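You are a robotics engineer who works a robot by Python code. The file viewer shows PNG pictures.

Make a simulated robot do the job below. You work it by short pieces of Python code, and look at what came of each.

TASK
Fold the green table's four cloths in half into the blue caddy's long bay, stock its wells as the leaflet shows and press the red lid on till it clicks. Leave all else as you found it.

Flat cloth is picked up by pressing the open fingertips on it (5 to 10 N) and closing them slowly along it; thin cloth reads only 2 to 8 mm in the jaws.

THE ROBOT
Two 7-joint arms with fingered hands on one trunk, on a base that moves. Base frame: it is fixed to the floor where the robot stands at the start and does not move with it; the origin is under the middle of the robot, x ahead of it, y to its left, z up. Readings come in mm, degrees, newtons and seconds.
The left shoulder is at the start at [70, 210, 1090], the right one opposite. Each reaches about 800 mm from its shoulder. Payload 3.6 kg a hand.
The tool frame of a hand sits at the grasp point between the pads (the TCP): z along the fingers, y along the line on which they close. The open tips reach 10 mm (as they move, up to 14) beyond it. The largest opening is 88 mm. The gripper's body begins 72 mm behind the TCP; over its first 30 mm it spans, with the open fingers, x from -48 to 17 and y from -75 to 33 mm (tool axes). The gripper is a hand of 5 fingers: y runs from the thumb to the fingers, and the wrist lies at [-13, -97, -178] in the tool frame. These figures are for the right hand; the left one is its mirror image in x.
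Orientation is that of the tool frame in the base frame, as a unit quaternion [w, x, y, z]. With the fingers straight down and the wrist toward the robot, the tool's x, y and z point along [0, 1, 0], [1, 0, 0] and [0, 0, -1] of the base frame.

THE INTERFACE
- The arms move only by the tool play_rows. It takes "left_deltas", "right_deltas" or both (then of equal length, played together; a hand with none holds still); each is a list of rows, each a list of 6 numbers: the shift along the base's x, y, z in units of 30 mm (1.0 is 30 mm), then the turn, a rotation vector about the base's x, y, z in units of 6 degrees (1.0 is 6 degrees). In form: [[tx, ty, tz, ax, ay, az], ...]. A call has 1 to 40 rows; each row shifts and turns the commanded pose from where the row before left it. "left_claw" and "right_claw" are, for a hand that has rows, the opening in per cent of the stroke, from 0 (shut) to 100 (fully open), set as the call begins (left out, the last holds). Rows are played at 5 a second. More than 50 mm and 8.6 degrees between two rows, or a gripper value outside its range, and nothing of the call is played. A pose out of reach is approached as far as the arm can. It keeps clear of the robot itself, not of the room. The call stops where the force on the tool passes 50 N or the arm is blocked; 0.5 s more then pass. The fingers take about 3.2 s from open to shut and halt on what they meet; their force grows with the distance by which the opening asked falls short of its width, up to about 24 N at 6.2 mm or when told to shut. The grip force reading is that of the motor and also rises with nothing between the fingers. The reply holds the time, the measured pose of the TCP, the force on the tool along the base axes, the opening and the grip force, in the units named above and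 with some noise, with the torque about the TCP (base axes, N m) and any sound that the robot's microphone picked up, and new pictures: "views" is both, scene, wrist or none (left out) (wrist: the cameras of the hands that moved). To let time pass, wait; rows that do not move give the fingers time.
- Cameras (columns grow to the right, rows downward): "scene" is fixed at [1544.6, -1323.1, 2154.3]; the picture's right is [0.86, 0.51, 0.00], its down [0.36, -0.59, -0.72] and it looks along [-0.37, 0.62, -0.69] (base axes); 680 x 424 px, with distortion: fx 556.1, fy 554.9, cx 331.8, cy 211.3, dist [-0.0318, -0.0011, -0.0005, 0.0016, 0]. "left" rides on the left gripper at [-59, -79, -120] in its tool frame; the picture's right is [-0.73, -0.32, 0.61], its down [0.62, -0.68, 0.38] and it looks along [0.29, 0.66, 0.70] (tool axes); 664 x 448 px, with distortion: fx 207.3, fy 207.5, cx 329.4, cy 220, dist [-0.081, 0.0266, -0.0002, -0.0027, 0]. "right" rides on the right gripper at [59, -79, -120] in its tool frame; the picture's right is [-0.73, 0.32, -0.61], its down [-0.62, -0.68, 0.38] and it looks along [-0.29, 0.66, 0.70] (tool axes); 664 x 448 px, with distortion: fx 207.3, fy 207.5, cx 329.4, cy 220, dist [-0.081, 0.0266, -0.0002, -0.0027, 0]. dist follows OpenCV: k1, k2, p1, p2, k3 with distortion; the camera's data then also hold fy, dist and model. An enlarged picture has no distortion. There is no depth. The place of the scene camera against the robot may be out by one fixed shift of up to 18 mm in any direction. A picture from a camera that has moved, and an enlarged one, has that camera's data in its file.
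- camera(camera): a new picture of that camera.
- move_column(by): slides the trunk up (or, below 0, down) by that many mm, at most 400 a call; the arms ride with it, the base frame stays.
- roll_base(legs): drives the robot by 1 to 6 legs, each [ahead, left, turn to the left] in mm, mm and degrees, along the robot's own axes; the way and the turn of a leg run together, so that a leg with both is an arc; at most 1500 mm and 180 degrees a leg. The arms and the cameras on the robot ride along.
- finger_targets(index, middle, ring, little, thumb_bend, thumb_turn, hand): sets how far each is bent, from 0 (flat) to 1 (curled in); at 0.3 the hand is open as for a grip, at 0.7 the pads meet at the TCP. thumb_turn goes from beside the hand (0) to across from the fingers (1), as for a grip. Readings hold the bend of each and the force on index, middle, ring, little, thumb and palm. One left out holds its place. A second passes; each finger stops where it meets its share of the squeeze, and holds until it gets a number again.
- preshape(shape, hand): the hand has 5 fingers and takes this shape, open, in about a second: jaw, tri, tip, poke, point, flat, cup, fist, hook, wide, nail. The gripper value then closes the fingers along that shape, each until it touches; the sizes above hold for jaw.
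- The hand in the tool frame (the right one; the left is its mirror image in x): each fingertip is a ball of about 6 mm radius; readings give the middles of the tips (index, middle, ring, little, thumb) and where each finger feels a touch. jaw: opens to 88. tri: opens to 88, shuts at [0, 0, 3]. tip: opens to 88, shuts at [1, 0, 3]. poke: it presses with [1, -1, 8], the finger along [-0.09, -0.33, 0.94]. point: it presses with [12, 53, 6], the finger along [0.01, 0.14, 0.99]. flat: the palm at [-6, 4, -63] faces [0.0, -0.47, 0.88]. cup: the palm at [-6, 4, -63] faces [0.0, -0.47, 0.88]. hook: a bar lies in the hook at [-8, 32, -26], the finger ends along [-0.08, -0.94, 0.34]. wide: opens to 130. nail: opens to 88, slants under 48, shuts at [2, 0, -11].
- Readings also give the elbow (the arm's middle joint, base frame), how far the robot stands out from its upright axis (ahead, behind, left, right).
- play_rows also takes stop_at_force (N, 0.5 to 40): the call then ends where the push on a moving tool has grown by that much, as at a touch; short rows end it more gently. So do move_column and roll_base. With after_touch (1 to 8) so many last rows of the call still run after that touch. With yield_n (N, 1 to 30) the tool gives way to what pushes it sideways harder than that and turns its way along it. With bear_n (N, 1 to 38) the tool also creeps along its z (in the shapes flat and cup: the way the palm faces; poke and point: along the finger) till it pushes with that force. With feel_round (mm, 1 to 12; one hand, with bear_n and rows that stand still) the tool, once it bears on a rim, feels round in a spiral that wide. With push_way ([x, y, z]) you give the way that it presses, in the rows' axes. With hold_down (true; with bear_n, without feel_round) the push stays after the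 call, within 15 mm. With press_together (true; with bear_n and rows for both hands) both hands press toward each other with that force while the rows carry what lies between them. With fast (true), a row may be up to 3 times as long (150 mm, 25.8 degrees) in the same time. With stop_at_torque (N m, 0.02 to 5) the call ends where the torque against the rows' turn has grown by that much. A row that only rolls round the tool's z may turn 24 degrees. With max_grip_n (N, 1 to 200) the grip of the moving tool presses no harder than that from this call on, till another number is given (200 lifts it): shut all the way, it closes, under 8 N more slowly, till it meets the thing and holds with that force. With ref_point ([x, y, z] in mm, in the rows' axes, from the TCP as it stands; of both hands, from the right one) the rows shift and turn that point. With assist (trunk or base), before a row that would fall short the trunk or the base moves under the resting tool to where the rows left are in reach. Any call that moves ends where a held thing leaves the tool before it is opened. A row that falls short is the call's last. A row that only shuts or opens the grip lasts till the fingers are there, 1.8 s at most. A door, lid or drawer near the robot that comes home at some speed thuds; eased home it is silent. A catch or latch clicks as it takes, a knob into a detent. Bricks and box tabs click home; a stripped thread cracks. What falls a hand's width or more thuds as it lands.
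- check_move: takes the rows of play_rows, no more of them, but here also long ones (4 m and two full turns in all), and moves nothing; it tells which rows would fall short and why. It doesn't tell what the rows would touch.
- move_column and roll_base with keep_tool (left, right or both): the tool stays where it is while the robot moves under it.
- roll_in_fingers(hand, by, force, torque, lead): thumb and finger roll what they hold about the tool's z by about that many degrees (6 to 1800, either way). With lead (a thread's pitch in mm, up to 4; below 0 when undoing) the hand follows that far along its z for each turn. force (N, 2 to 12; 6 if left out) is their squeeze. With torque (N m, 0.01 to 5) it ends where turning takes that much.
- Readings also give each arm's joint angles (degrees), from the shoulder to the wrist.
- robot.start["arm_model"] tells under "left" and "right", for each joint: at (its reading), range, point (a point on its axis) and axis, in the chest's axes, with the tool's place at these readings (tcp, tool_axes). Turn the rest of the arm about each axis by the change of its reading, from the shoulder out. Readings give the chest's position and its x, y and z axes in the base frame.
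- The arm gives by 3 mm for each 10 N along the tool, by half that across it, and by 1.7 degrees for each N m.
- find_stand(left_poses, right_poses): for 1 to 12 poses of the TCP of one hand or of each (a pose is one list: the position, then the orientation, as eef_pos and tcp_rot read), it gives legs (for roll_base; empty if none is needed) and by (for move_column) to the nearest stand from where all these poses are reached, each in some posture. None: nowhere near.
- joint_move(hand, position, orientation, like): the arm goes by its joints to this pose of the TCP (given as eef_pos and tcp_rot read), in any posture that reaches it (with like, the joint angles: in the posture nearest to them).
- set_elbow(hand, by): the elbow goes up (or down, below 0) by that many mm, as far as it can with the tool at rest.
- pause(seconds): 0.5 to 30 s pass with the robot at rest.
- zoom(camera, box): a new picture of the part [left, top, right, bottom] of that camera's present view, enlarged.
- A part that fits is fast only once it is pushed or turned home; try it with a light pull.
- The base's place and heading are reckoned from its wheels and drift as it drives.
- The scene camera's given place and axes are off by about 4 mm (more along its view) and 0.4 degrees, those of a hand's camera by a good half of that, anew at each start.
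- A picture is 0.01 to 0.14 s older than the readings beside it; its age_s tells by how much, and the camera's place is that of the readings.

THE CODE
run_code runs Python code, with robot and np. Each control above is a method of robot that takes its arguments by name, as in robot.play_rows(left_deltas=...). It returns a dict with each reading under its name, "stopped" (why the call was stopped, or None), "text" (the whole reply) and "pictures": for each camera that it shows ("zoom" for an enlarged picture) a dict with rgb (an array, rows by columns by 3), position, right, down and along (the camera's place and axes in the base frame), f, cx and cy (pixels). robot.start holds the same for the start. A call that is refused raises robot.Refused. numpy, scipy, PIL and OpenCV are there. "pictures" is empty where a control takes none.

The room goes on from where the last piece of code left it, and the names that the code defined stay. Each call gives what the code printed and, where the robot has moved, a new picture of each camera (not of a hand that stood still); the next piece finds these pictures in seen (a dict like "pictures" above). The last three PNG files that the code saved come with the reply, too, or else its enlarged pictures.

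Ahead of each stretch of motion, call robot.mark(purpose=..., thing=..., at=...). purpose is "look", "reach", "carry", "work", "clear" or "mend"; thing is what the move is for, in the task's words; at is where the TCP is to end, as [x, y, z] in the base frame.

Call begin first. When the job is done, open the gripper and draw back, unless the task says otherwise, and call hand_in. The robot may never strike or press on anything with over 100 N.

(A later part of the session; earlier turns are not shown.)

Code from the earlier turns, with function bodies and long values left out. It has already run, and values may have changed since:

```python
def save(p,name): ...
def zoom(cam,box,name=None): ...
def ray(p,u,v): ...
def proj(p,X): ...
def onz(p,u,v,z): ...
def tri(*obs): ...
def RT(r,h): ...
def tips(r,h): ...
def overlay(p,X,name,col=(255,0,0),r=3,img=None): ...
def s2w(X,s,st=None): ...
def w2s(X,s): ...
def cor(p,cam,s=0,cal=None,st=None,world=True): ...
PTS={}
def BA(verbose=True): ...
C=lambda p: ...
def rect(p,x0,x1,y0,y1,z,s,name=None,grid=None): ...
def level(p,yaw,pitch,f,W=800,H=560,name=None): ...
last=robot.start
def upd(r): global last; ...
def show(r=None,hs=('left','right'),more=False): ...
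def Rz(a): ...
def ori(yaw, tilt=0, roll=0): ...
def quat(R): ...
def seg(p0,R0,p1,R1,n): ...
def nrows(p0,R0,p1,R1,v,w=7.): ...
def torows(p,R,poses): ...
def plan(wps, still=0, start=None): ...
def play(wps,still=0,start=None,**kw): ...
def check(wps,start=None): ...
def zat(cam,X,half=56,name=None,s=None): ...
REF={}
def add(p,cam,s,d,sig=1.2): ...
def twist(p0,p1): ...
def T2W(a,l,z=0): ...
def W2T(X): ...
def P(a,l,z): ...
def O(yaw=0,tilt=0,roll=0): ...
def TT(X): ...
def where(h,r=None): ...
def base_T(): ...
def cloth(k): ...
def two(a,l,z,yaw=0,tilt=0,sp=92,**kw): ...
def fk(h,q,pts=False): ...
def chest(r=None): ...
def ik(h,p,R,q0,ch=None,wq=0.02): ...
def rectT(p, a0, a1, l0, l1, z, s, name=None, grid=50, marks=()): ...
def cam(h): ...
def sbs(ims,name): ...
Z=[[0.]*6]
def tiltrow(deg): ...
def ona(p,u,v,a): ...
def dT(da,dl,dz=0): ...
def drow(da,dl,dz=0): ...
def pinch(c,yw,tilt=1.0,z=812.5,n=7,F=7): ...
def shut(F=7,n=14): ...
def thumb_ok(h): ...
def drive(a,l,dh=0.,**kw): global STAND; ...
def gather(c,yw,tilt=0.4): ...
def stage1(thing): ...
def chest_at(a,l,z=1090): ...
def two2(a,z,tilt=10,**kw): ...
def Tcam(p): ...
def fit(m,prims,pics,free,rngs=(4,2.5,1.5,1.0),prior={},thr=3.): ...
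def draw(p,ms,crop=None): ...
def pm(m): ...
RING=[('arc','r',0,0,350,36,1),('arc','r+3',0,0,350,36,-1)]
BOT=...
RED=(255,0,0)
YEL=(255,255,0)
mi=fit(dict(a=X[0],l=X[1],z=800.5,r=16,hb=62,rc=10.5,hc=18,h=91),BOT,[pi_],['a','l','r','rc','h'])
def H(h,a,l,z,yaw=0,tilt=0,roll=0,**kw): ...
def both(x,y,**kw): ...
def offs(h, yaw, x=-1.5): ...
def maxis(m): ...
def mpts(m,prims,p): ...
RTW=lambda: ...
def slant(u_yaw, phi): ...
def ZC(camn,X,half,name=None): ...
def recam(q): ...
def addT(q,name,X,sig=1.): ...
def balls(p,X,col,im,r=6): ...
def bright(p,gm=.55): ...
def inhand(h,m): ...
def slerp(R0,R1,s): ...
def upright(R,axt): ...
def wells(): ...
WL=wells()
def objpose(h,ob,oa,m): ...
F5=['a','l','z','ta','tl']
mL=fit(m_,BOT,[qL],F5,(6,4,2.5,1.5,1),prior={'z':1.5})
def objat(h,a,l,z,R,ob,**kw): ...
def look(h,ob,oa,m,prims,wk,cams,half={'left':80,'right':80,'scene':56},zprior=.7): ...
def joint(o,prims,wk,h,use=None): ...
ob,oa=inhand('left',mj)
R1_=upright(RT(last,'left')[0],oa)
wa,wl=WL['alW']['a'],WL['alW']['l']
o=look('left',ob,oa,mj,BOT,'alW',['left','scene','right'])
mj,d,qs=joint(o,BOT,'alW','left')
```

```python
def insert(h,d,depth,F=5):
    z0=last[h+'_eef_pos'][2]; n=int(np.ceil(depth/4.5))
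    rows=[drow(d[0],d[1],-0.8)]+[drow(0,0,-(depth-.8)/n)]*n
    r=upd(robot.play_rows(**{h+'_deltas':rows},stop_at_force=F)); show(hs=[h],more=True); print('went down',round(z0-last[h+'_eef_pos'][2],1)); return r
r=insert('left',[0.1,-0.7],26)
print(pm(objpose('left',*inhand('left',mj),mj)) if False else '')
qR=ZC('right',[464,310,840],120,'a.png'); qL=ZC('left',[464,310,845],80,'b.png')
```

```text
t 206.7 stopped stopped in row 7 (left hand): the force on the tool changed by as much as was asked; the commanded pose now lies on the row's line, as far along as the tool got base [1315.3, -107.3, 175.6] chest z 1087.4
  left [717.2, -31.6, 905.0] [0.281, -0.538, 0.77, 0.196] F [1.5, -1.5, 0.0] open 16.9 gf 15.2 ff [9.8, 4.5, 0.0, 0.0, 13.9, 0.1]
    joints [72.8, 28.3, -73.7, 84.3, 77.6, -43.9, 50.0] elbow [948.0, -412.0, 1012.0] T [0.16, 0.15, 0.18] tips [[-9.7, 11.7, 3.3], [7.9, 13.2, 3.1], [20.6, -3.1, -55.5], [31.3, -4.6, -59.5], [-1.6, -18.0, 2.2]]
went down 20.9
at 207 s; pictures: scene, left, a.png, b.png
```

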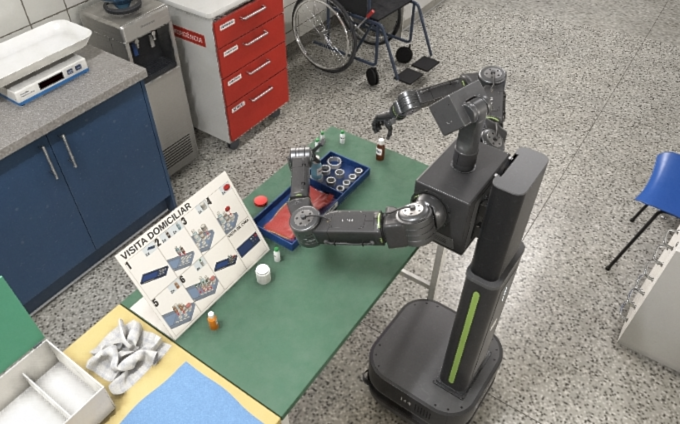

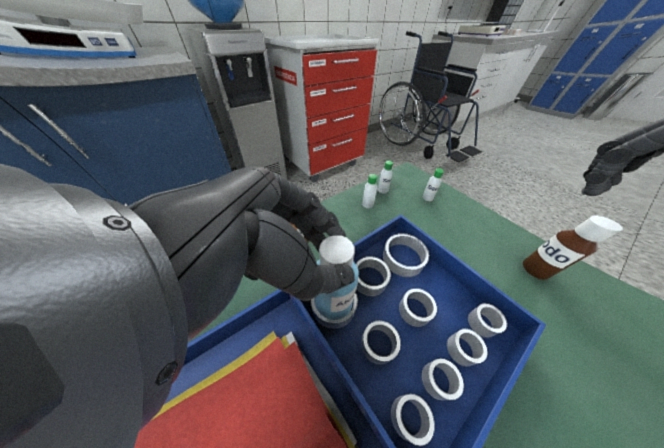

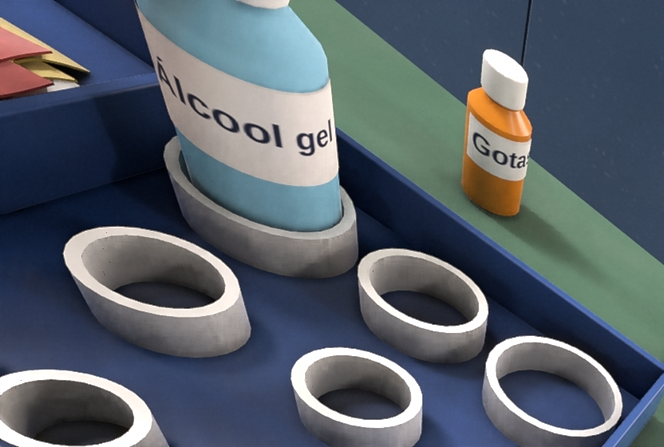

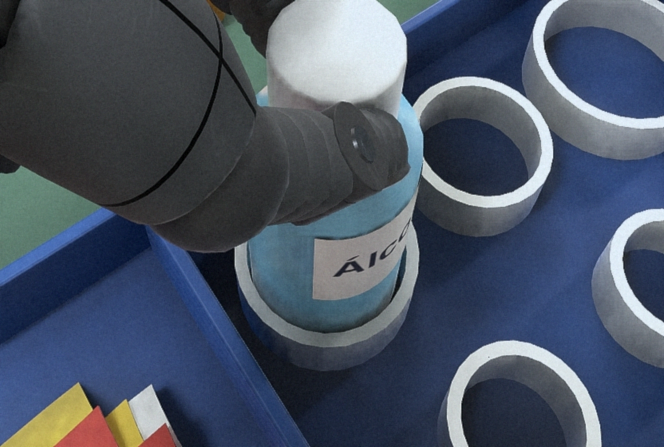

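```python
R,t=RT(last,'left')
robot.mark(purpose='clear',thing='alcohol bottle',at=P(400,500,975).round().tolist())
r=upd(robot.play_rows(left_deltas=Z*4,left_claw=56)); show(hs=['left'])
qi=ZC('right',[340,66,850],75); qs_=ZC('scene',[340,66,850],56)
X=W2T(PTS['iod']); mi1=fit(dict(mi,a=X[0],l=X[1]),BOT,[qi],['a','l']); mi2=fit(dict(mi,a=X[0],l=X[1]),BOT,[qs_],['a','l']); print(pm(mi1),pm(mi2),where('right'))
r=play([dict(left=(t-R[:,2]*22+[0,0,22],R),v=14),dict(left=(P(420,420,985),slerp(R,O(0,5),.4)),v=26,w=6),dict(left=(P(380,580,965),O(15,3)),v=30,w=6)],left_claw=80); show(hs=['left'],more=True)
qi=ZC('right',[464,310,850],120,'a.png')
```

```text
t 208.8 stopped None base [1315.3, -107.3, 175.6] chest z 1087.5
  left [717.4, -31.5, 904.9] [0.281, -0.538, 0.77, 0.196] F [1.5, -1.6, -1.1] open 49.3 gf 0.1 ff [0.1, 0.0, 0.0, 0.0, 0.1, 0.0]
{'a': 341.65, 'l': 64.47, 'z': 800.5, 'r': 15.6, 'hb': 62.0, 'rc': 10.5, 'hc': 18.0, 'h': 91.7, '_q': (55, 62, 0.11)} {'a': 340.68, 'l': 63.65, 'z': 800.5, 'r': 15.6, 'hb': 62.0, 'rc': 10.5, 'hc': 18.0, 'h': 91.7, '_q': (54, 62, 0.15)} (array([339.7,  65.4, 919.1]), array([-10. ,   0.3,   0. ]))
t 212.4 stopped None base [1315.3, -107.3, 175.6] chest z 1087.3
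  left [792.4, -304.2, 965.0] [0.02, 0.78, -0.626, -0.016] F [0.1, 0.5, 0.2] open 70.9 gf 0.0 ff [0.0, 0.1, 0.0, 0.0, 0.0, 0.0]
    joints [114.0, 59.5, -107.6, 123.9, 61.9, -80.1, 84.1] elbow [1043.0, -550.0, 1152.0] T [-0.06, -0.01, 0.04] tips [[-7.9, 41.5, 4.1], [7.1, 41.1, 2.9], [21.1, -5.7, -45.8], [31.1, -6.5, -52.4], [0.1, -41.4, 2.8]]
at 212 s; pictures: scene, left, a.png
```

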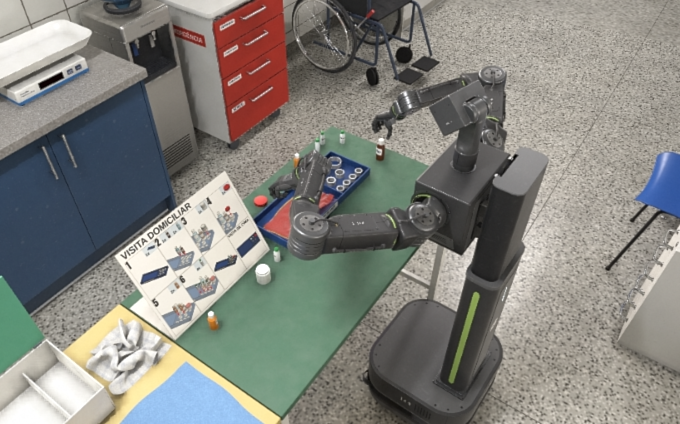

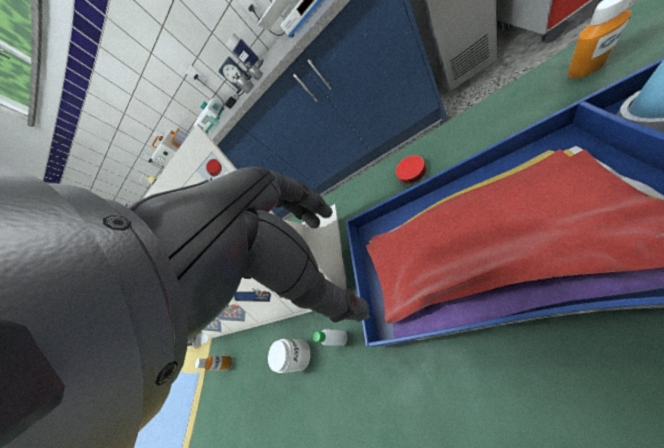

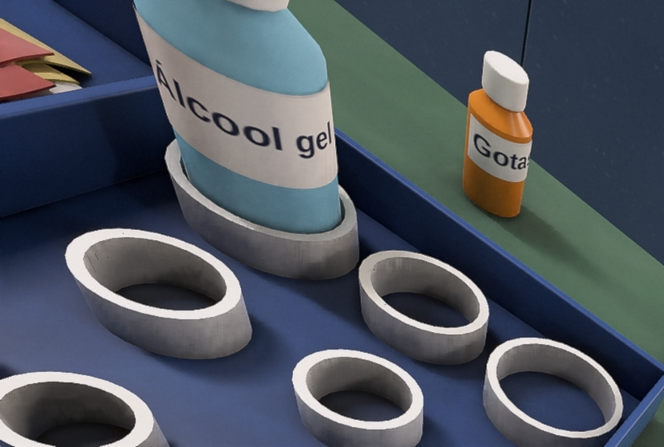

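```python
gi=np.array([341.3,64.2])+offs('right',-10,-2)
J=W2T(PTS['jar']); print(J, ik('left',P(J[0],J[1],900),O(45),last['left_joint angles']), ik('left',P(J[0],J[1],845),O(45),last['left_joint angles']))
robot.mark(purpose='reach',thing='iodine bottle',at=P(*gi,886).round().tolist())
mv=[both(H('left',352,690,945,32,1),H('right',*gi,900,-10),v=22,w=4),both(H('left',J[0],J[1],915,45),H('right',*gi,886,-10),v=18,w=4)]
r=play(mv); show(more=True)
r=upd(robot.play_rows(right_deltas=Z*7,right_claw=0,max_grip_n=12)); show(hs=['right'],more=True)
qi=ZC('right',[341,64,850],75); mi1=fit(dict(mi1,ta=0,tl=0),BOT,[qi],['a','l','ta','tl']); print(pm(mi1))
sbs([draw(qi,[(mi1,BOT,RED)])],'a.png')
```

```text
[329.7 778.  850.4] (array([ 139.9,   83.1, -145. ,  121.1,   54.6,  -79. ,   87.9]), np.float64(3.2098843928757654)) (array([ 104.3,   84.3, -117.6,  120.2,   46.3,  -76. ,   92. ]), np.float64(0.00467428098137657))
t 215.5 stopped None base [1315.3, -107.3, 175.6] chest z 1088.1
  left [831.4, -504.7, 914.2] [-0.002, 0.914, -0.406, 0.0] F [0.3, 0.4, -0.1] open 70.9 gf 0.2 ff [0.1, 0.0, 0.0, 0.0, 0.1, 0.0]
    joints [142.6, 83.6, -144.6, 121.3, 56.3, -81.2, 86.0] elbow [1157.0, -611.0, 1114.0] T [-0.07, 0.03, 0.02] tips [[-7.9, 41.5, 4.1], [7.1, 41.1, 2.9], [21.1, -5.7, -45.8], [31.1, -6.5, -52.4], [0.1, -41.4, 2.8]]
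  right [854.6, 207.5, 886.6] [-0.001, -0.625, 0.781, 0.003] F [0.5, 0.3, 0.1] open 43.6 gf 0.1 ff [0.0, 0.0, 0.0, 0.1, 0.0, 0.1]
    joints [116.4, 69.8, -124.8, 126.5, 54.1, -62.8, 75.4] elbow [1162.0, 394.0, 1130.0] T [-0.06, 0.07, 0.05] tips [[5.2, 28.4, 3.1], [-9.0, 28.8, 3.5], [-23.2, 28.2, 0.2], [-36.5, 29.2, -9.6], [0.4, -29.4, 1.8]]
t 218.9 stopped None base [1315.3, -107.3, 175.6] chest z 1088.1
  right [854.6, 207.3, 886.8] [-0.001, -0.625, 0.781, 0.003] F [1.0, 0.3, 0.1] open 12.6 gf 8.3 ff [3.8, 3.7, 0.0, 0.1, 7.3, 0.0]
    joints [116.4, 69.7, -124.8, 126.5, 54.2, -62.8, 75.4] elbow [1162.0, 394.0, 1131.0] T [-0.07, 0.13, 0.06] tips [[4.6, 9.8, 3.0], [-10.1, 10.8, 2.5], [-23.0, 4.8, 0.7], [-35.2, 7.1, -10.2], [1.3, -15.0, 2.0]]
{'a': 338.37, 'l': 65.59, 'z': 800.5, 'r': 15.6, 'hb': 62.0, 'rc': 10.5, 'hc': 18.0, 'h': 91.7, '_q': (49, 56, 0.16), 'ta': 0.7, 'tl': -0.95}
at 219 s; pictures: scene, right, left, a.png
```

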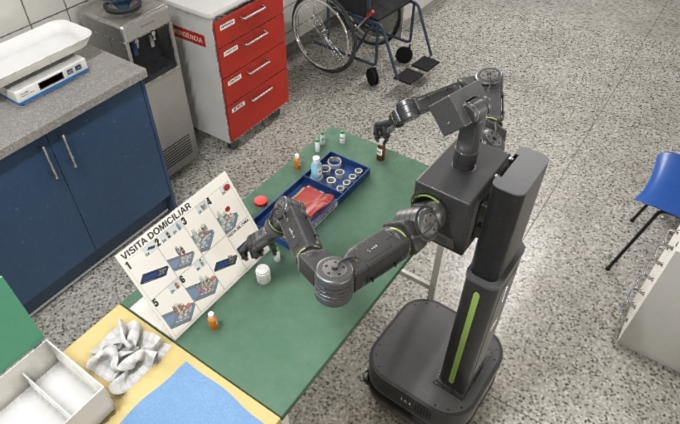

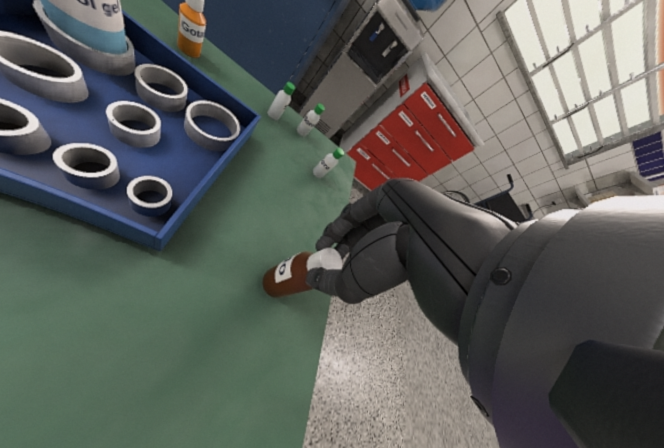

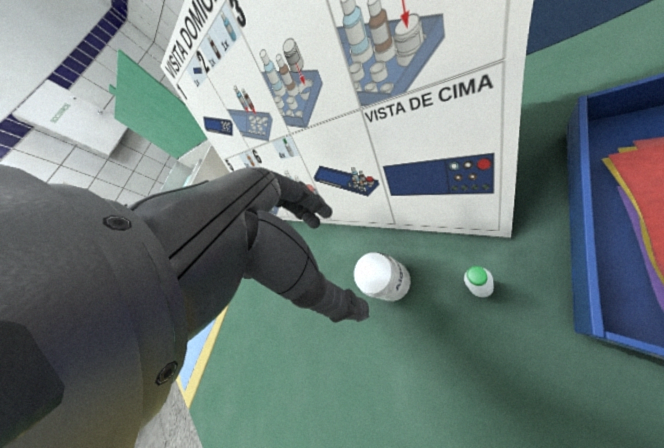

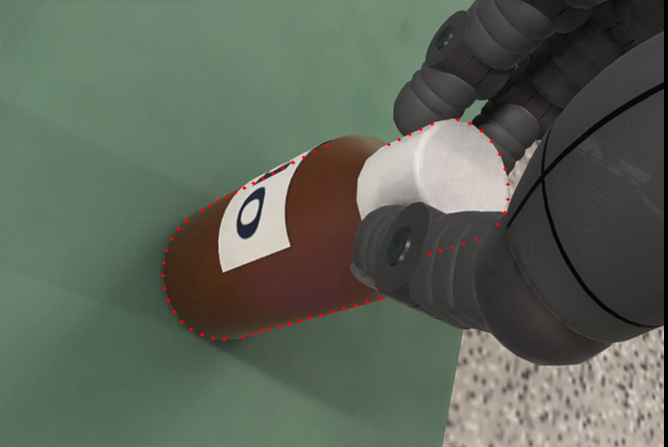

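```python
ob,oa=inhand('right',mi1); R1_=upright(RT(last,'right')[0],oa); wa,wl=WL['brW']['a']+.8,WL['brW']['l']-1
robot.mark(purpose='carry',thing='iodine bottle',at=objat('right',wa,wl,808,R1_,ob)['right'][0].round().tolist())
r=play([objat('right',mi1['a']+3,mi1['l']+3,835,R1_,ob,v=14),objat('right',365,105,868,R1_,ob,v=24),objat('right',445,225,868,R1_,ob,v=28),objat('right',wa,wl,852,R1_,ob,v=16),objat('right',wa,wl,833,R1_,ob,v=9)]); show(hs=['right'],more=True)
o=look('right',ob,oa,mi1,BOT,'brW',['right','scene']); mj,d,qs=joint(o,BOT,'brW','right')
```

```text
t 223.1 stopped None base [1315.3, -107.3, 175.6] chest z 1086.9
  right [720.6, 19.7, 919.2] [0.001, -0.624, 0.781, 0.01] F [0.8, -0.2, -0.5] open 10.8 gf 12.3 ff [7.0, 5.5, 0.0, 0.0, 10.4, 0.0]
    joints [108.8, 25.3, -113.7, 94.1, 66.7, -66.5, 84.9] elbow [994.0, 234.0, 1169.0] T [0.0, 0.1, 0.01] tips [[3.6, 10.2, 3.1], [-10.0, 10.9, 4.6], [-23.0, 4.8, 0.7], [-35.2, 7.1, -10.2], [1.3, -15.0, 2.0]]
right obj [462.91, 258.17, 834.74, 0.21, 0.54] (47, 56, 0.07) well 464.32 257.79 (46, 47, 0.04) well-obj 1.41 -0.38
scene obj [462.97, 255.42, 832.9, 0.54, 0.67] (46, 59, 0.15) well 463.31 257.13 (35, 44, 0.16) well-obj 0.35 1.71
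joint [462.69, 257.74, 834.7, 0.3, 0.56] (89, 109, 0.14) well-obj [1.45, -0.32]
at 223 s; pictures: scene, right, a.png
```

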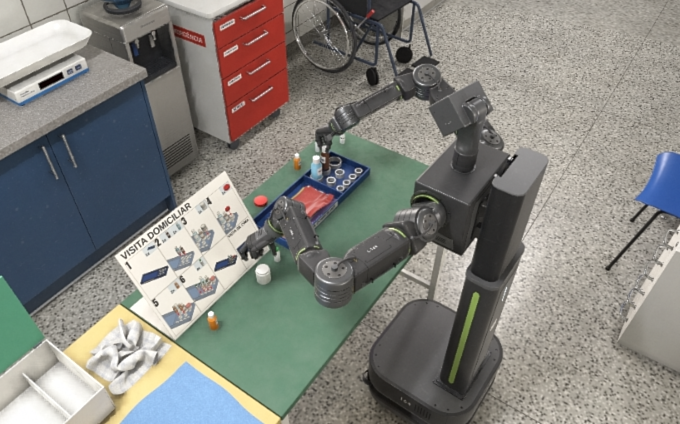

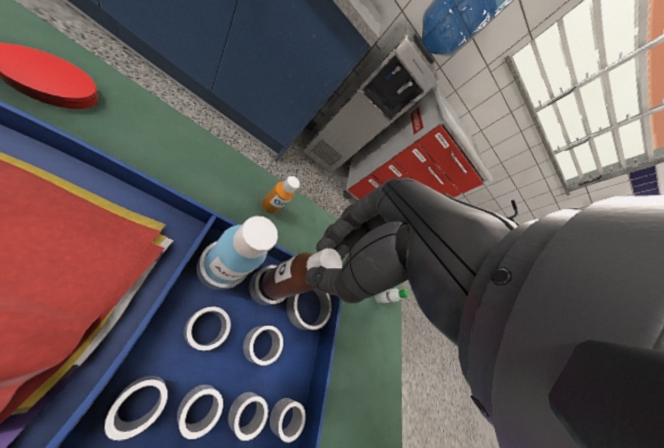

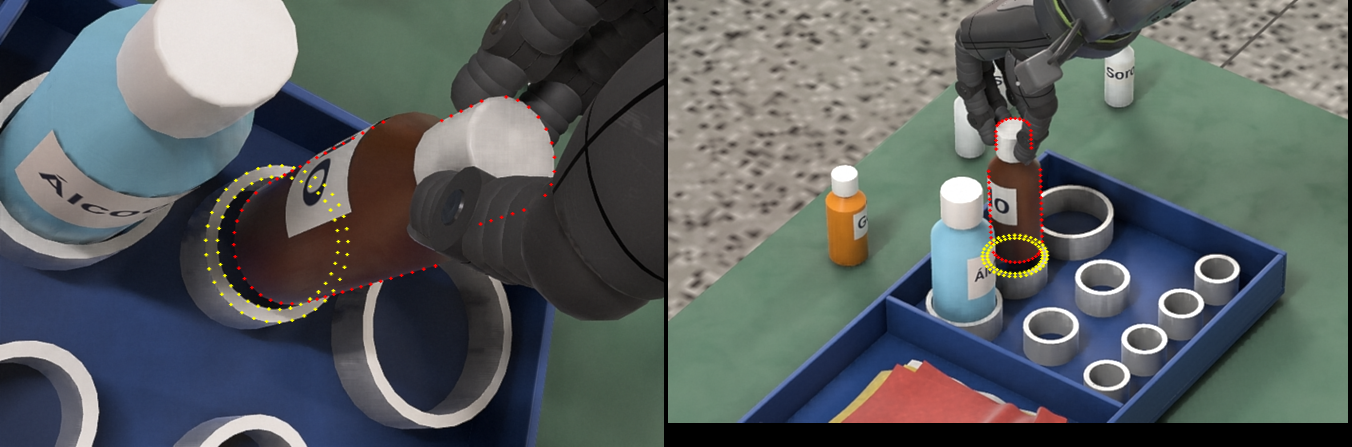

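```python
r=insert('right',[1.3,-0.1],29,4)
qR=ZC('right',[464,257,845],80,'a.png')
```

```text
t 225.6 stopped stopped in row 8 (right hand): the force on the tool changed by as much as was asked; the commanded pose now lies on the row's line, as far along as the tool got base [1315.3, -107.3, 175.6] chest z 1086.5
  right [718.6, 19.6, 894.7] [0.001, -0.624, 0.781, 0.01] F [1.4, 0.2, -0.3] open 10.4 gf 12.7 ff [6.2, 6.3, 0.0, 0.1, 11.3, 0.1]
    joints [106.9, 24.5, -115.7, 93.5, 64.5, -64.4, 86.9] elbow [990.0, 231.0, 1159.0] T [-0.06, 0.17, 0.06] tips [[3.6, 10.2, 3.1], [-10.0, 10.9, 4.6], [-23.0, 4.8, 0.7], [-35.2, 7.1, -10.2], [0.4, -15.1, 2.9]]
went down 24.5
at 226 s; pictures: scene, right, a.png
```

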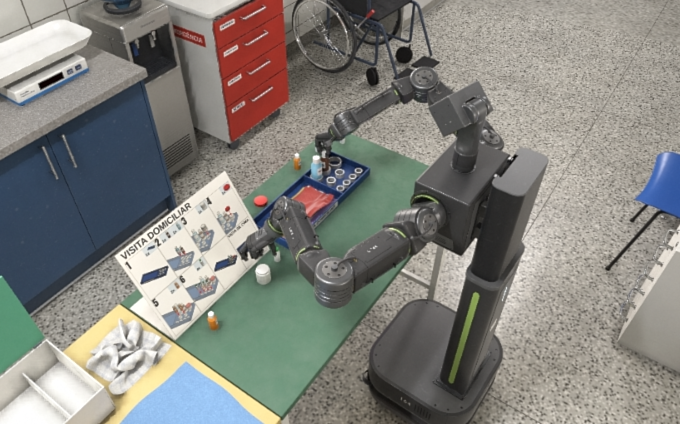

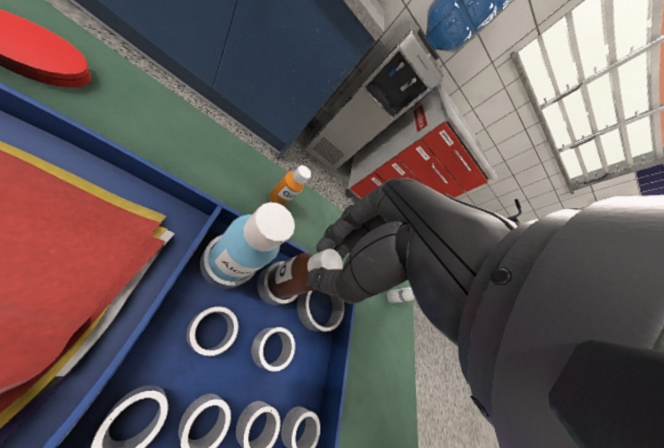

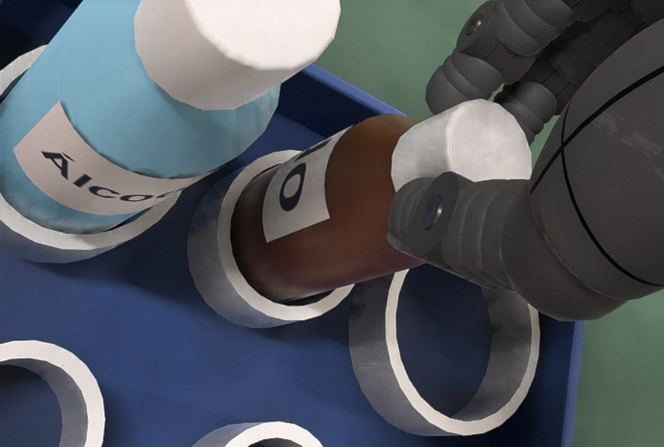

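```python
robot.mark(purpose='clear',thing='iodine bottle',at=P(410,25,945).round().tolist())
r=upd(robot.play_rows(right_deltas=Z*4,right_claw=44))
X,_=where('right')
ql=ZC('right',[557,519,808],70); 
r=play([H('right',X[0],X[1]-3,928,-10,v=14),H('right',445,170,950,-6,v=28),H('right',410,30,945,0,v=30)]); show(hs=['right'])
JAR=[('line','r',3,'hb-1.5',10),('arc','r-0.3',0.8,-70,70,14),('arc','rc','h',0,350,36)]
qj=ZC('left',[J[0],J[1],828],50); qjs=ZC('scene',[J[0],J[1],828],56); qj0=Tcam(C(REF['left_items']))
mjar=dict(a=J[0],l=J[1],z=800.5,r=22,hb=42,rc=20.5,h=50)
for q in(qj,qj0): m_=fit(mjar,JAR,[q],['a','l','r','rc','h']); print(pm(m_))
mjar=fit(mjar,JAR,[qj],['a','l','r','rc','h'])
sbs([draw(qj,[(mjar,JAR,RED)]),draw(qj0,[(m_,JAR,RED)])],'a.png')
LID=[('arc','r-0.3','h',0,350,36),('arc','r',0,-75,75,16)]
ql2=ZC('scene',[557,519,808],56); X=W2T(PTS['lid']); mlid=dict(a=X[0],l=X[1],z=800.5,r=22.5,h=13)
m1=fit(mlid,LID,[ql],['a','l','r','h']); m2=fit(mlid,LID,[ql2],['a','l','r','h']); print(pm(m1),pm(m2))
sbs([draw(ql,[(m1,LID,YEL)]),draw(ql2,[(m2,LID,YEL)])],'b.png')
```

```text
t 231.1 stopped None base [1315.3, -107.3, 175.5] chest z 1086.4
  right [788.2, 247.4, 945.3] [-0.002, -0.69, 0.724, 0.001] F [0.5, -0.1, -1.0] open 37.4 gf 0.1 ff [0.0, 0.0, 0.1, 0.1, 0.1, 0.1]
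{'a': 330.9, 'l': 780.12, 'z': 800.5, 'r': 22.11, 'hb': 42.0, 'rc': 20.85, 'h': 47.24, '_q': (54, 64, 0.11)}
{'a': 330.93, 'l': 777.91, 'z': 800.5, 'r': 21.95, 'hb': 42.0, 'rc': 19.57, 'h': 48.88, '_q': (69, 70, 0.02)}
{'a': 561.15, 'l': 514.86, 'z': 800.5, 'r': 23.27, 'h': 12.5, '_q': (41, 42, 0.08)} {'a': 560.39, 'l': 515.6, 'z': 800.5, 'r': 23.4, 'h': 12.53, '_q': (52, 52, 0.01)}
at 231 s; pictures: scene, right, a.png, b.png
```

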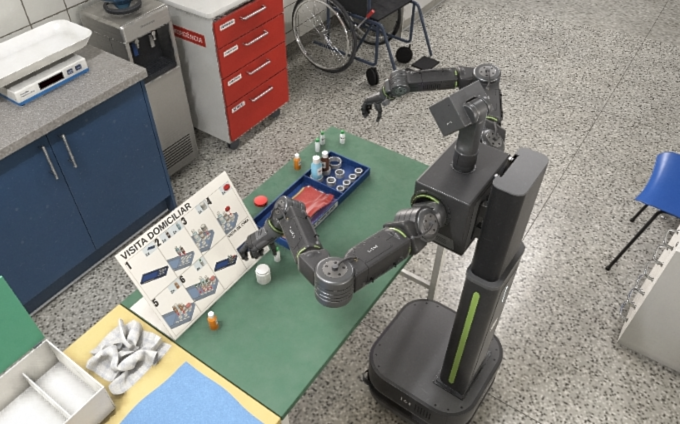

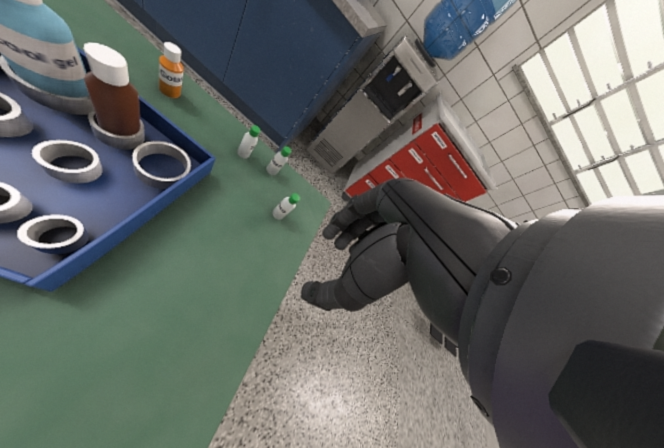

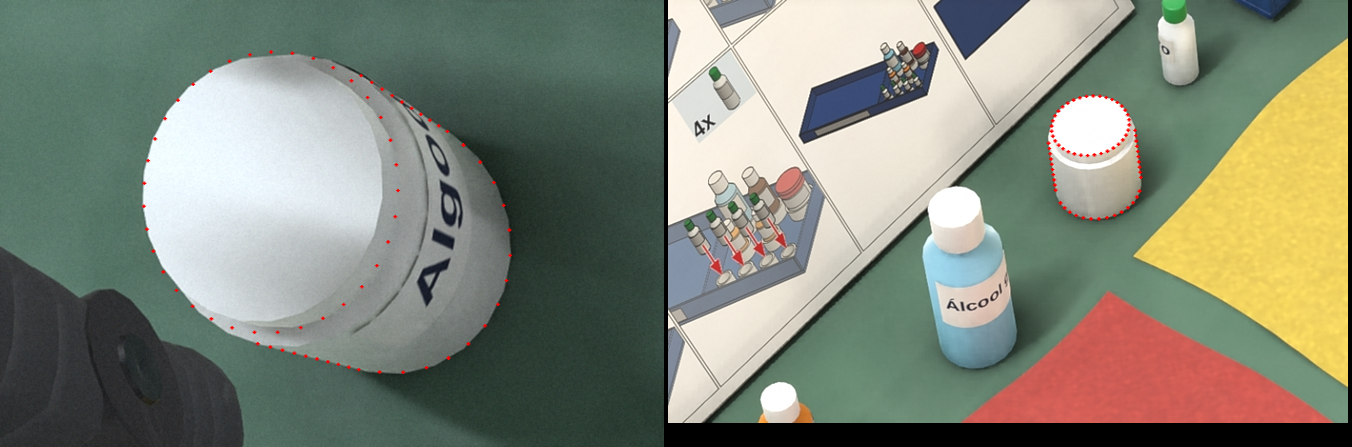

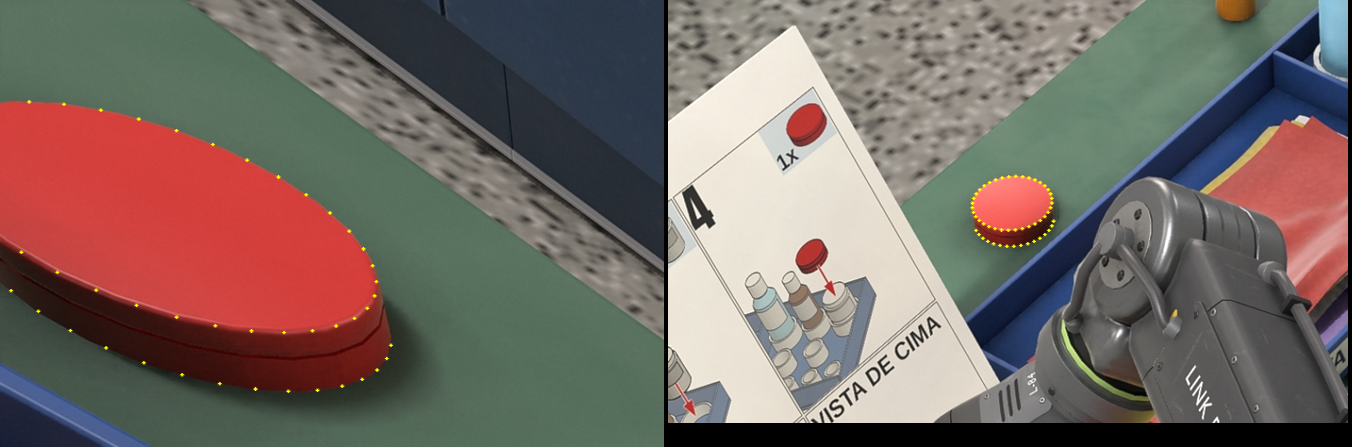

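```python
mjar.update(r=22.,rc=19.5,h=49.); mjar=fit(mjar,JAR,[qj],['a','l']); print(pm(mjar))
gj=np.array([mjar['a'],mjar['l']])+0.8*np.array([np.cos(np.radians(45)),np.sin(np.radians(45))])
robot.mark(purpose='reach',thing='jar',at=P(*gj,840.5).round().tolist())
r=play([H('left',*gj,870,45,v=15),H('left',*gj,840.5,45,v=10)]); show(hs=['left'],more=True); print(where('left'),gj)
r=upd(robot.play_rows(left_deltas=Z*8,left_claw=0,max_grip_n=12)); show(hs=['left'],more=True)
qj=ZC('left',[J[0],J[1],828],70); mjar=fit(dict(mjar,ta=0,tl=0),JAR,[qj],['a','l']); print(pm(mjar))
sbs([draw(qj,[(mjar,JAR,RED)])],'a.png')
ob,oa=inhand('left',mjar); print(ob)
for y in(-30,-45):
    R1_=O(y); wa,wl=WL['jarW']['a'],WL['jarW']['l']
    mv=[objat('left',mjar['a'],mjar['l'],840,O(42),ob,v=14),objat('left',345,700,900,O(25),ob,v=25,w=5),objat('left',385,420,935,O(-10),ob,v=32,w=5),objat('left',430,235,935,R1_,ob,v=28,w=5),objat('left',wa,wl,900,R1_,ob,v=18),objat('left',wa,wl,808,R1_,ob,v=18)]
    print(y,robot.check_move(**plan(mv))['text'][:200],ik('left',*mv[-1]['left'],[90,10,-100,80,60,-55,60]))
```

```text
{'a': 330.86, 'l': 780.3, 'z': 800.5, 'r': 22.0, 'hb': 42.0, 'rc': 19.5, 'h': 49.0, '_q': (65, 70, 0.15)}
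t 233.7 stopped None base [1315.3, -107.3, 175.6] chest z 1087.1
  left [830.9, -506.4, 840.4] [0.0, 0.915, -0.403, 0.0] F [0.2, -0.1, 0.3] open 70.9 gf 0.0 ff [0.1, 0.0, 0.0, 0.1, 0.1, 0.1]
    joints [117.0, 83.3, -132.1, 119.6, 46.5, -73.8, 93.4] elbow [1146.0, -610.0, 1096.0] T [0.01, 0.0, 0.0] tips [[-7.9, 41.5, 4.1], [7.1, 41.1, 2.9], [21.1, -5.7, -45.8], [31.1, -6.5, -52.4], [0.1, -41.4, 2.8]]
(array([332.2, 780.2, 840.4]), array([45.1, -0. ,  0. ])) [331.4 780.9]
t 237.1 stopped None base [1315.3, -107.3, 175.6] chest z 1087.1
  left [831.0, -506.3, 840.2] [0.0, 0.915, -0.403, 0.0] F [0.5, -0.1, 0.1] open 36.4 gf 11.6 ff [6.0, 5.9, 0.1, 0.1, 12.0, 0.0]
    joints [117.0, 83.3, -132.1, 119.6, 46.5, -73.8, 93.5] elbow [1146.0, -610.0, 1096.0] T [0.0, 0.05, 0.0] tips [[-8.5, 23.7, 3.0], [8.3, 23.3, 3.1], [20.8, -4.3, -54.3], [31.6, -5.0, -58.6], [-0.1, -27.2, 1.9]]
{'a': 332.18, 'l': 781.0, 'z': 800.5, 'r': 22.0, 'hb': 42.0, 'rc': 19.5, 'h': 49.0, '_q': (40, 51, 0.22), 'ta': 0.0, 'tl': 0.0}
[ 0.5  0.7 39.7]
-30 every row is in reach
left fingertips at the last pose, as now bent (base frame): [[715.0, 96.0, 845.0], [707.0, 83.0, 845.0], [723.0, 57.0, 902.0], [718.0, 48.0, 907.0], [753.0, 63.0, 846.0]] (array([ 87.8,  -2.8, -99.2,  63.2,  64.7, -53.5,  49. ]), np.float64(0.007640709541825392))
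-45 every row is in reach
left fingertips at the last pose, as now bent (base frame): [[721.0, 99.0, 845.0], [709.0, 88.0, 845.0], [718.0, 59.0, 902.0], [711.0, 52.0, 907.0], [749.0, 57.0, 846.0]] (array([ 85.5,  -0.9, -95.3,  61.1,  73.3, -48.9,  25.6]), np.float64(0.01573266985956753))
at 237 s; pictures: scene, left, a.png
```

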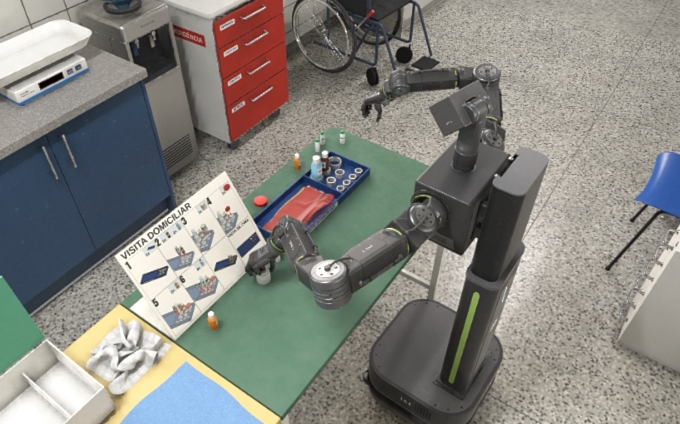

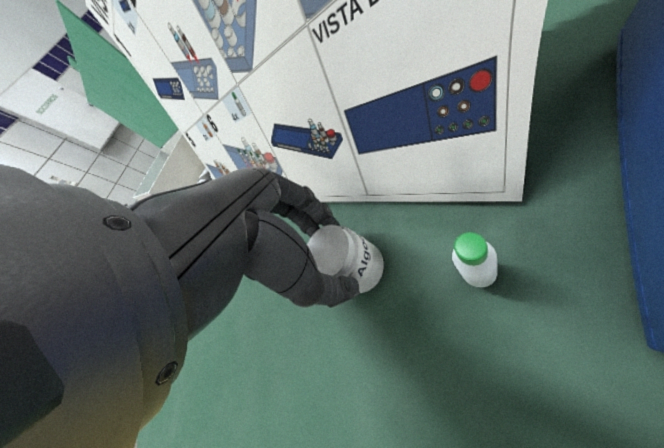

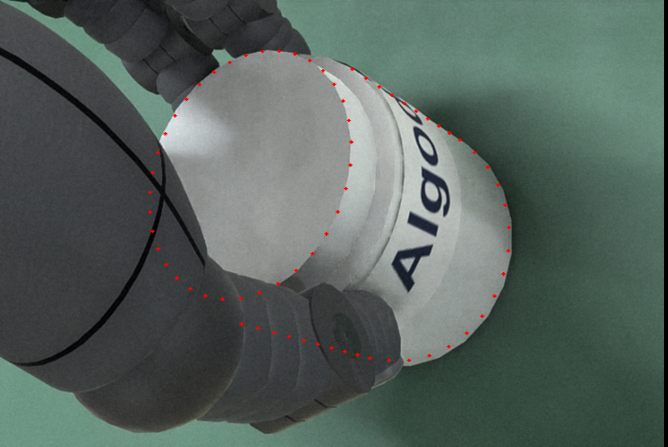

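```python
R1_=O(-45); wa,wl=WL['jarW']['a'],WL['jarW']['l']+1
mv=[objat('left',mjar['a'],mjar['l']-4,850,O(45),ob,v=13),objat('left',338,745,885,O(38),ob,v=16,w=4),objat('left',350,660,915,O(22),ob,v=22,w=5),objat('left',375,420,940,O(-10),ob,v=32,w=5),objat('left',410,230,940,O(-40),ob,v=28,w=5),objat('left',wa-8,wl-4,910,R1_,ob,v=20),objat('left',wa,wl,875,R1_,ob,v=14),objat('left',wa,wl,834,R1_,ob,v=11)]
rr=robot.check_move(**plan(mv))['text']; print(rr[:100])
if rr.startswith('every'):
    robot.mark(purpose='carry',thing='jar',at=objat('left',wa,wl,808,R1_,ob)['left'][0].round().tolist())
    r=play(mv); show(hs=['left'],more=True)
    o=look('left',ob,oa,mjar,JAR,'jarW',['left','right','scene']); mj,d,qs=joint(o,JAR,'jarW','left',['left','right'])
```

```text
every row is in reach
left fingertips at the last pose, as now bent (base frame): [[722.0, 99.0, 871
t 246.2 stopped None base [1315.3, -107.3, 175.6] chest z 1086.6
  left [731.0, 76.5, 874.6] [0.0, -0.359, 0.933, 0.002] F [0.2, 0.0, -0.1] open 35.6 gf 12.2 ff [6.0, 6.0, 0.1, 0.0, 11.5, 0.0]
    joints [96.8, -0.9, -108.3, 64.3, 87.4, -42.1, 28.2] elbow [928.0, -257.0, 1114.0] T [-0.03, 0.0, 0.02] tips [[-6.5, 22.3, 3.3], [8.6, 20.9, 3.0], [20.7, -3.9, -55.1], [30.7, -5.2, -60.2], [-1.2, -26.4, 4.4]]
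left obj [457.95, 203.32, 836.47, 0.14, 0.22] (46, 53, 0.05) well 458.73 201.0 (37, 42, 0.07) well-obj 0.78 -2.32
right obj [459.64, 203.95, 836.31, -0.25, 0.67] (59, 69, 0.05) well 460.24 200.81 (49, 51, 0.07) well-obj 0.6 -3.14
scene obj [456.91, 201.96, 834.91, -0.43, -0.17] (24, 45, 0.34) well 458.45 201.15 (10, 25, 0.46) well-obj 1.53 -0.81
joint [458.54, 204.5, 837.41, -0.25, 0.48] (104, 114, 0.12) well-obj [1.22, -2.53]
at 246 s; pictures: scene, left, a.png, b.png
```

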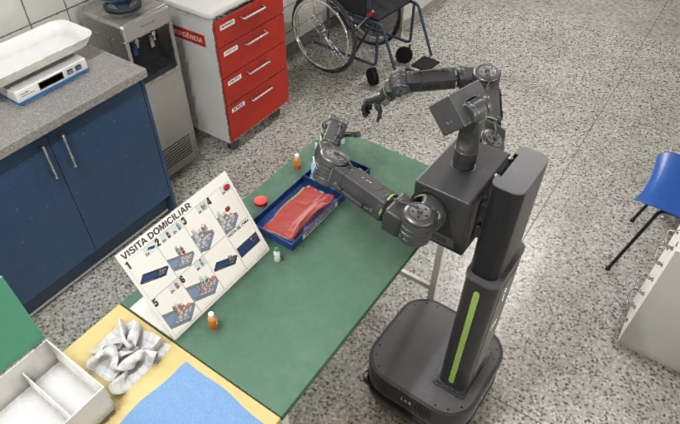

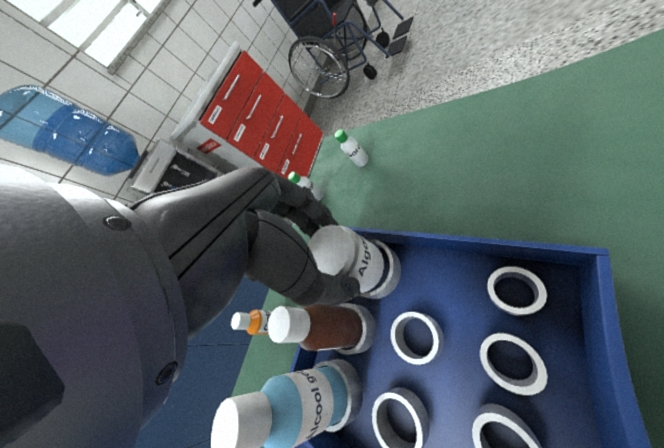

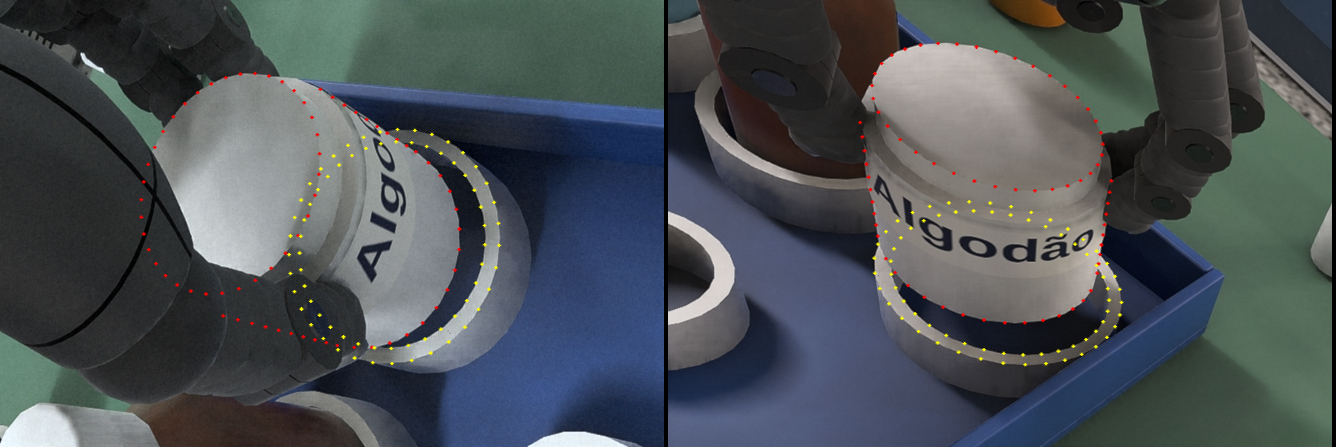

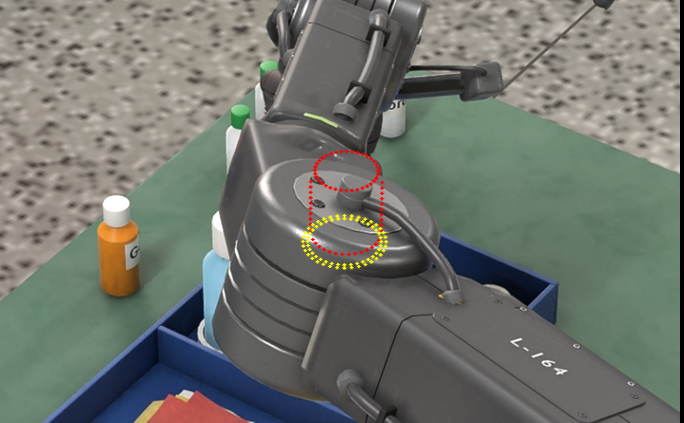

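```python
r=insert('left',[1.1,-2.5],31.5,4)
qR=ZC('right',[460,202,840],80,'a.png'); qL=ZC('left',[460,202,840],80,'b.png')
```

```text
t 248.7 stopped stopped in row 8 (left hand): the force on the tool changed by as much as was asked; the commanded pose now lies on the row's line, as far along as the tool got base [1315.3, -107.3, 175.6] chest z 1087.8
  left [730.2, 78.5, 846.5] [0.0, -0.36, 0.933, 0.002] F [0.1, 0.4, 0.8] open 36.0 gf 12.0 ff [6.2, 6.5, 0.1, 0.1, 11.9, 0.1]
    joints [90.1, -0.9, -103.3, 62.4, 79.6, -43.7, 27.8] elbow [927.0, -256.0, 1082.0] T [-0.04, 0.01, 0.03] tips [[-6.6, 22.0, 2.8], [8.6, 20.9, 3.0], [20.7, -3.9, -55.1], [30.7, -5.2, -60.2], [-0.5, -27.0, 1.6]]
went down 28.1
at 249 s; pictures: scene, left, a.png, b.png
```

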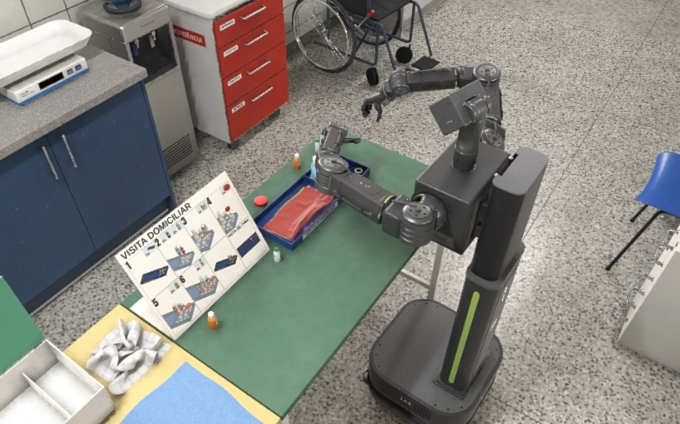

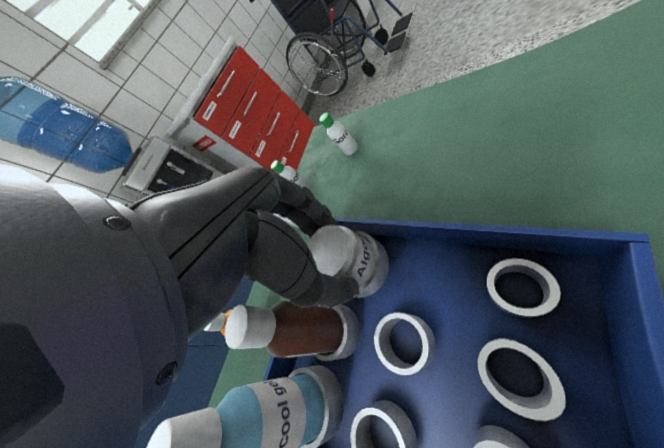

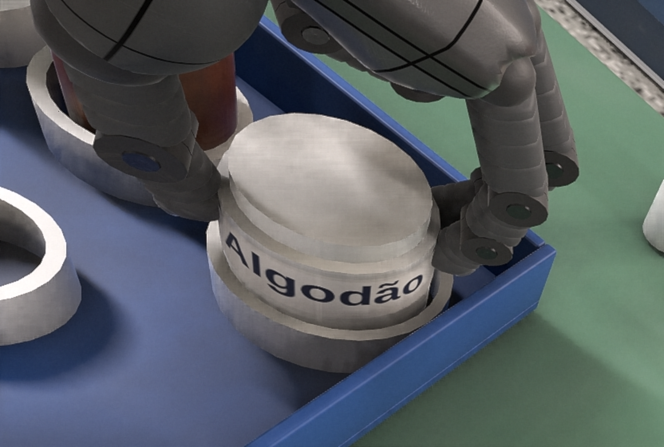

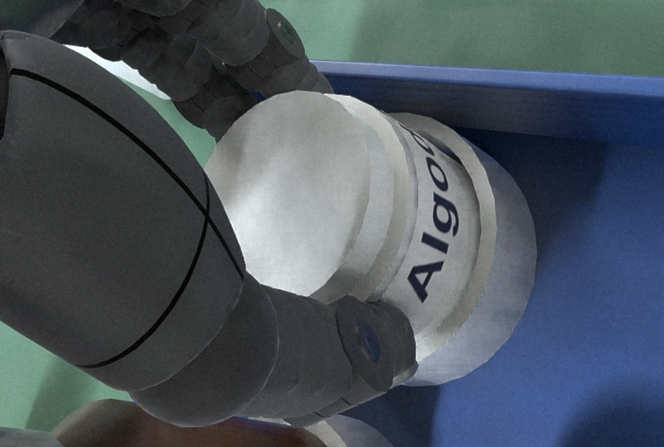

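```python
robot.mark(purpose='clear',thing='jar',at=P(460,202,945).round().tolist())
X,_=where('left')
r=play([H('left',X[0],X[1],X[2]+1.0,-45,n=4)],left_claw=60); show(hs=['left'])
r=play([H('left',X[0],X[1]-2,880,-45,v=12),H('left',X[0]-3,X[1]-2,925,-45,v=18),H('left',X[0],X[1]+30,958,-45,v=22)])
robot.mark(purpose='reach',thing='red lid',at=P(560.7,515,811).round().tolist())
mv=[H('left',500,380,960,-42,v=30),H('left',550,495,920,-40,v=28),H('left',560.7,515,860,-40,v=20)]
print(robot.check_move(**plan(mv+[H('left',560.7,515,811,-40)]))['text'][:100])
r=play(mv,left_claw=76); show(hs=['left'],more=True)
ql=ZC('left',[560.7,515,808],60); mlid.update(a=560.7,l=515,r=23.3,h=12.5); ml1=fit(mlid,LID,[ql],['a','l']); print(pm(ml1),where('left'))
qR=ZC('right',[460,202,840],80); qS=ZC('scene',[460,202,840],56)
mjs=dict(mjar,a=459.5,l=201.5,z=807.5,ta=0,tl=0)
for q in(qR,qS): print(pm(fit(mjs,JAR[2:]+[('line','r',22,'hb-1.5',8)],[q],['a','l','z'])),pm(fit(WL['jarW'],RING,[q],['a','l'],(2,1,.7))))
sbs([draw(ql,[(ml1,LID,YEL)]),qS['rgb']],'a.png')
```

```text
t 250.0 stopped None base [1315.3, -107.3, 175.6] chest z 1087.8
  left [730.0, 78.9, 846.3] [0.002, -0.364, 0.931, -0.003] F [0.3, -0.2, 0.0] open 53.3 gf 0.1 ff [0.0, 0.0, 0.0, 0.0, 0.1, 0.0]
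every row is in reach
left fingertips at the last pose, as now bent (base frame): [[596.0, -204.0, 8
t 256.1 stopped None base [1315.3, -107.3, 175.6] chest z 1088.0
  left [614.5, -231.4, 860.3] [-0.002, -0.402, 0.916, 0.001] F [-0.3, 0.1, -0.2] open 67.7 gf 0.2 ff [0.0, 0.1, 0.0, 0.0, 0.0, 0.0]
    joints [86.1, 32.2, -92.4, 58.4, 99.0, -48.0, -16.0] elbow [945.0, -430.0, 1068.0] T [-0.02, -0.04, 0.01] tips [[-7.5, 38.8, 4.9], [8.2, 39.9, 3.6], [21.2, -6.4, -47.2], [30.4, -6.6, -52.1], [-0.2, -40.9, 3.1]]
{'a': 559.78, 'l': 515.83, 'z': 800.5, 'r': 23.3, 'h': 12.5, '_q': (48, 52, 0.06)} (array([561. , 515.4, 860.3]), array([-40. ,   0.2,   0.2]))
{'a': 460.63, 'l': 202.76, 'z': 808.1, 'r': 22.0, 'hb': 42.0, 'rc': 19.5, 'h': 49.0, '_q': (42, 48, 0.09), 'ta': 0.0, 'tl': 0.0} {'a': 460.15, 'l': 200.78, 'z': 827.2, 'r': 23.0, '_q': (45, 46, 0.05)}
{'a': 457.11, 'l': 204.61, 'z': 811.67, 'r': 22.0, 'hb': 42.0, 'rc': 19.5, 'h': 49.0, '_q': (45, 51, 0.1), 'ta': 0.0, 'tl': 0.0} {'a': 458.63, 'l': 201.73, 'z': 827.2, 'r': 23.0, '_q': (38, 43, 0.12)}
at 256 s; pictures: scene, left, a.png
```

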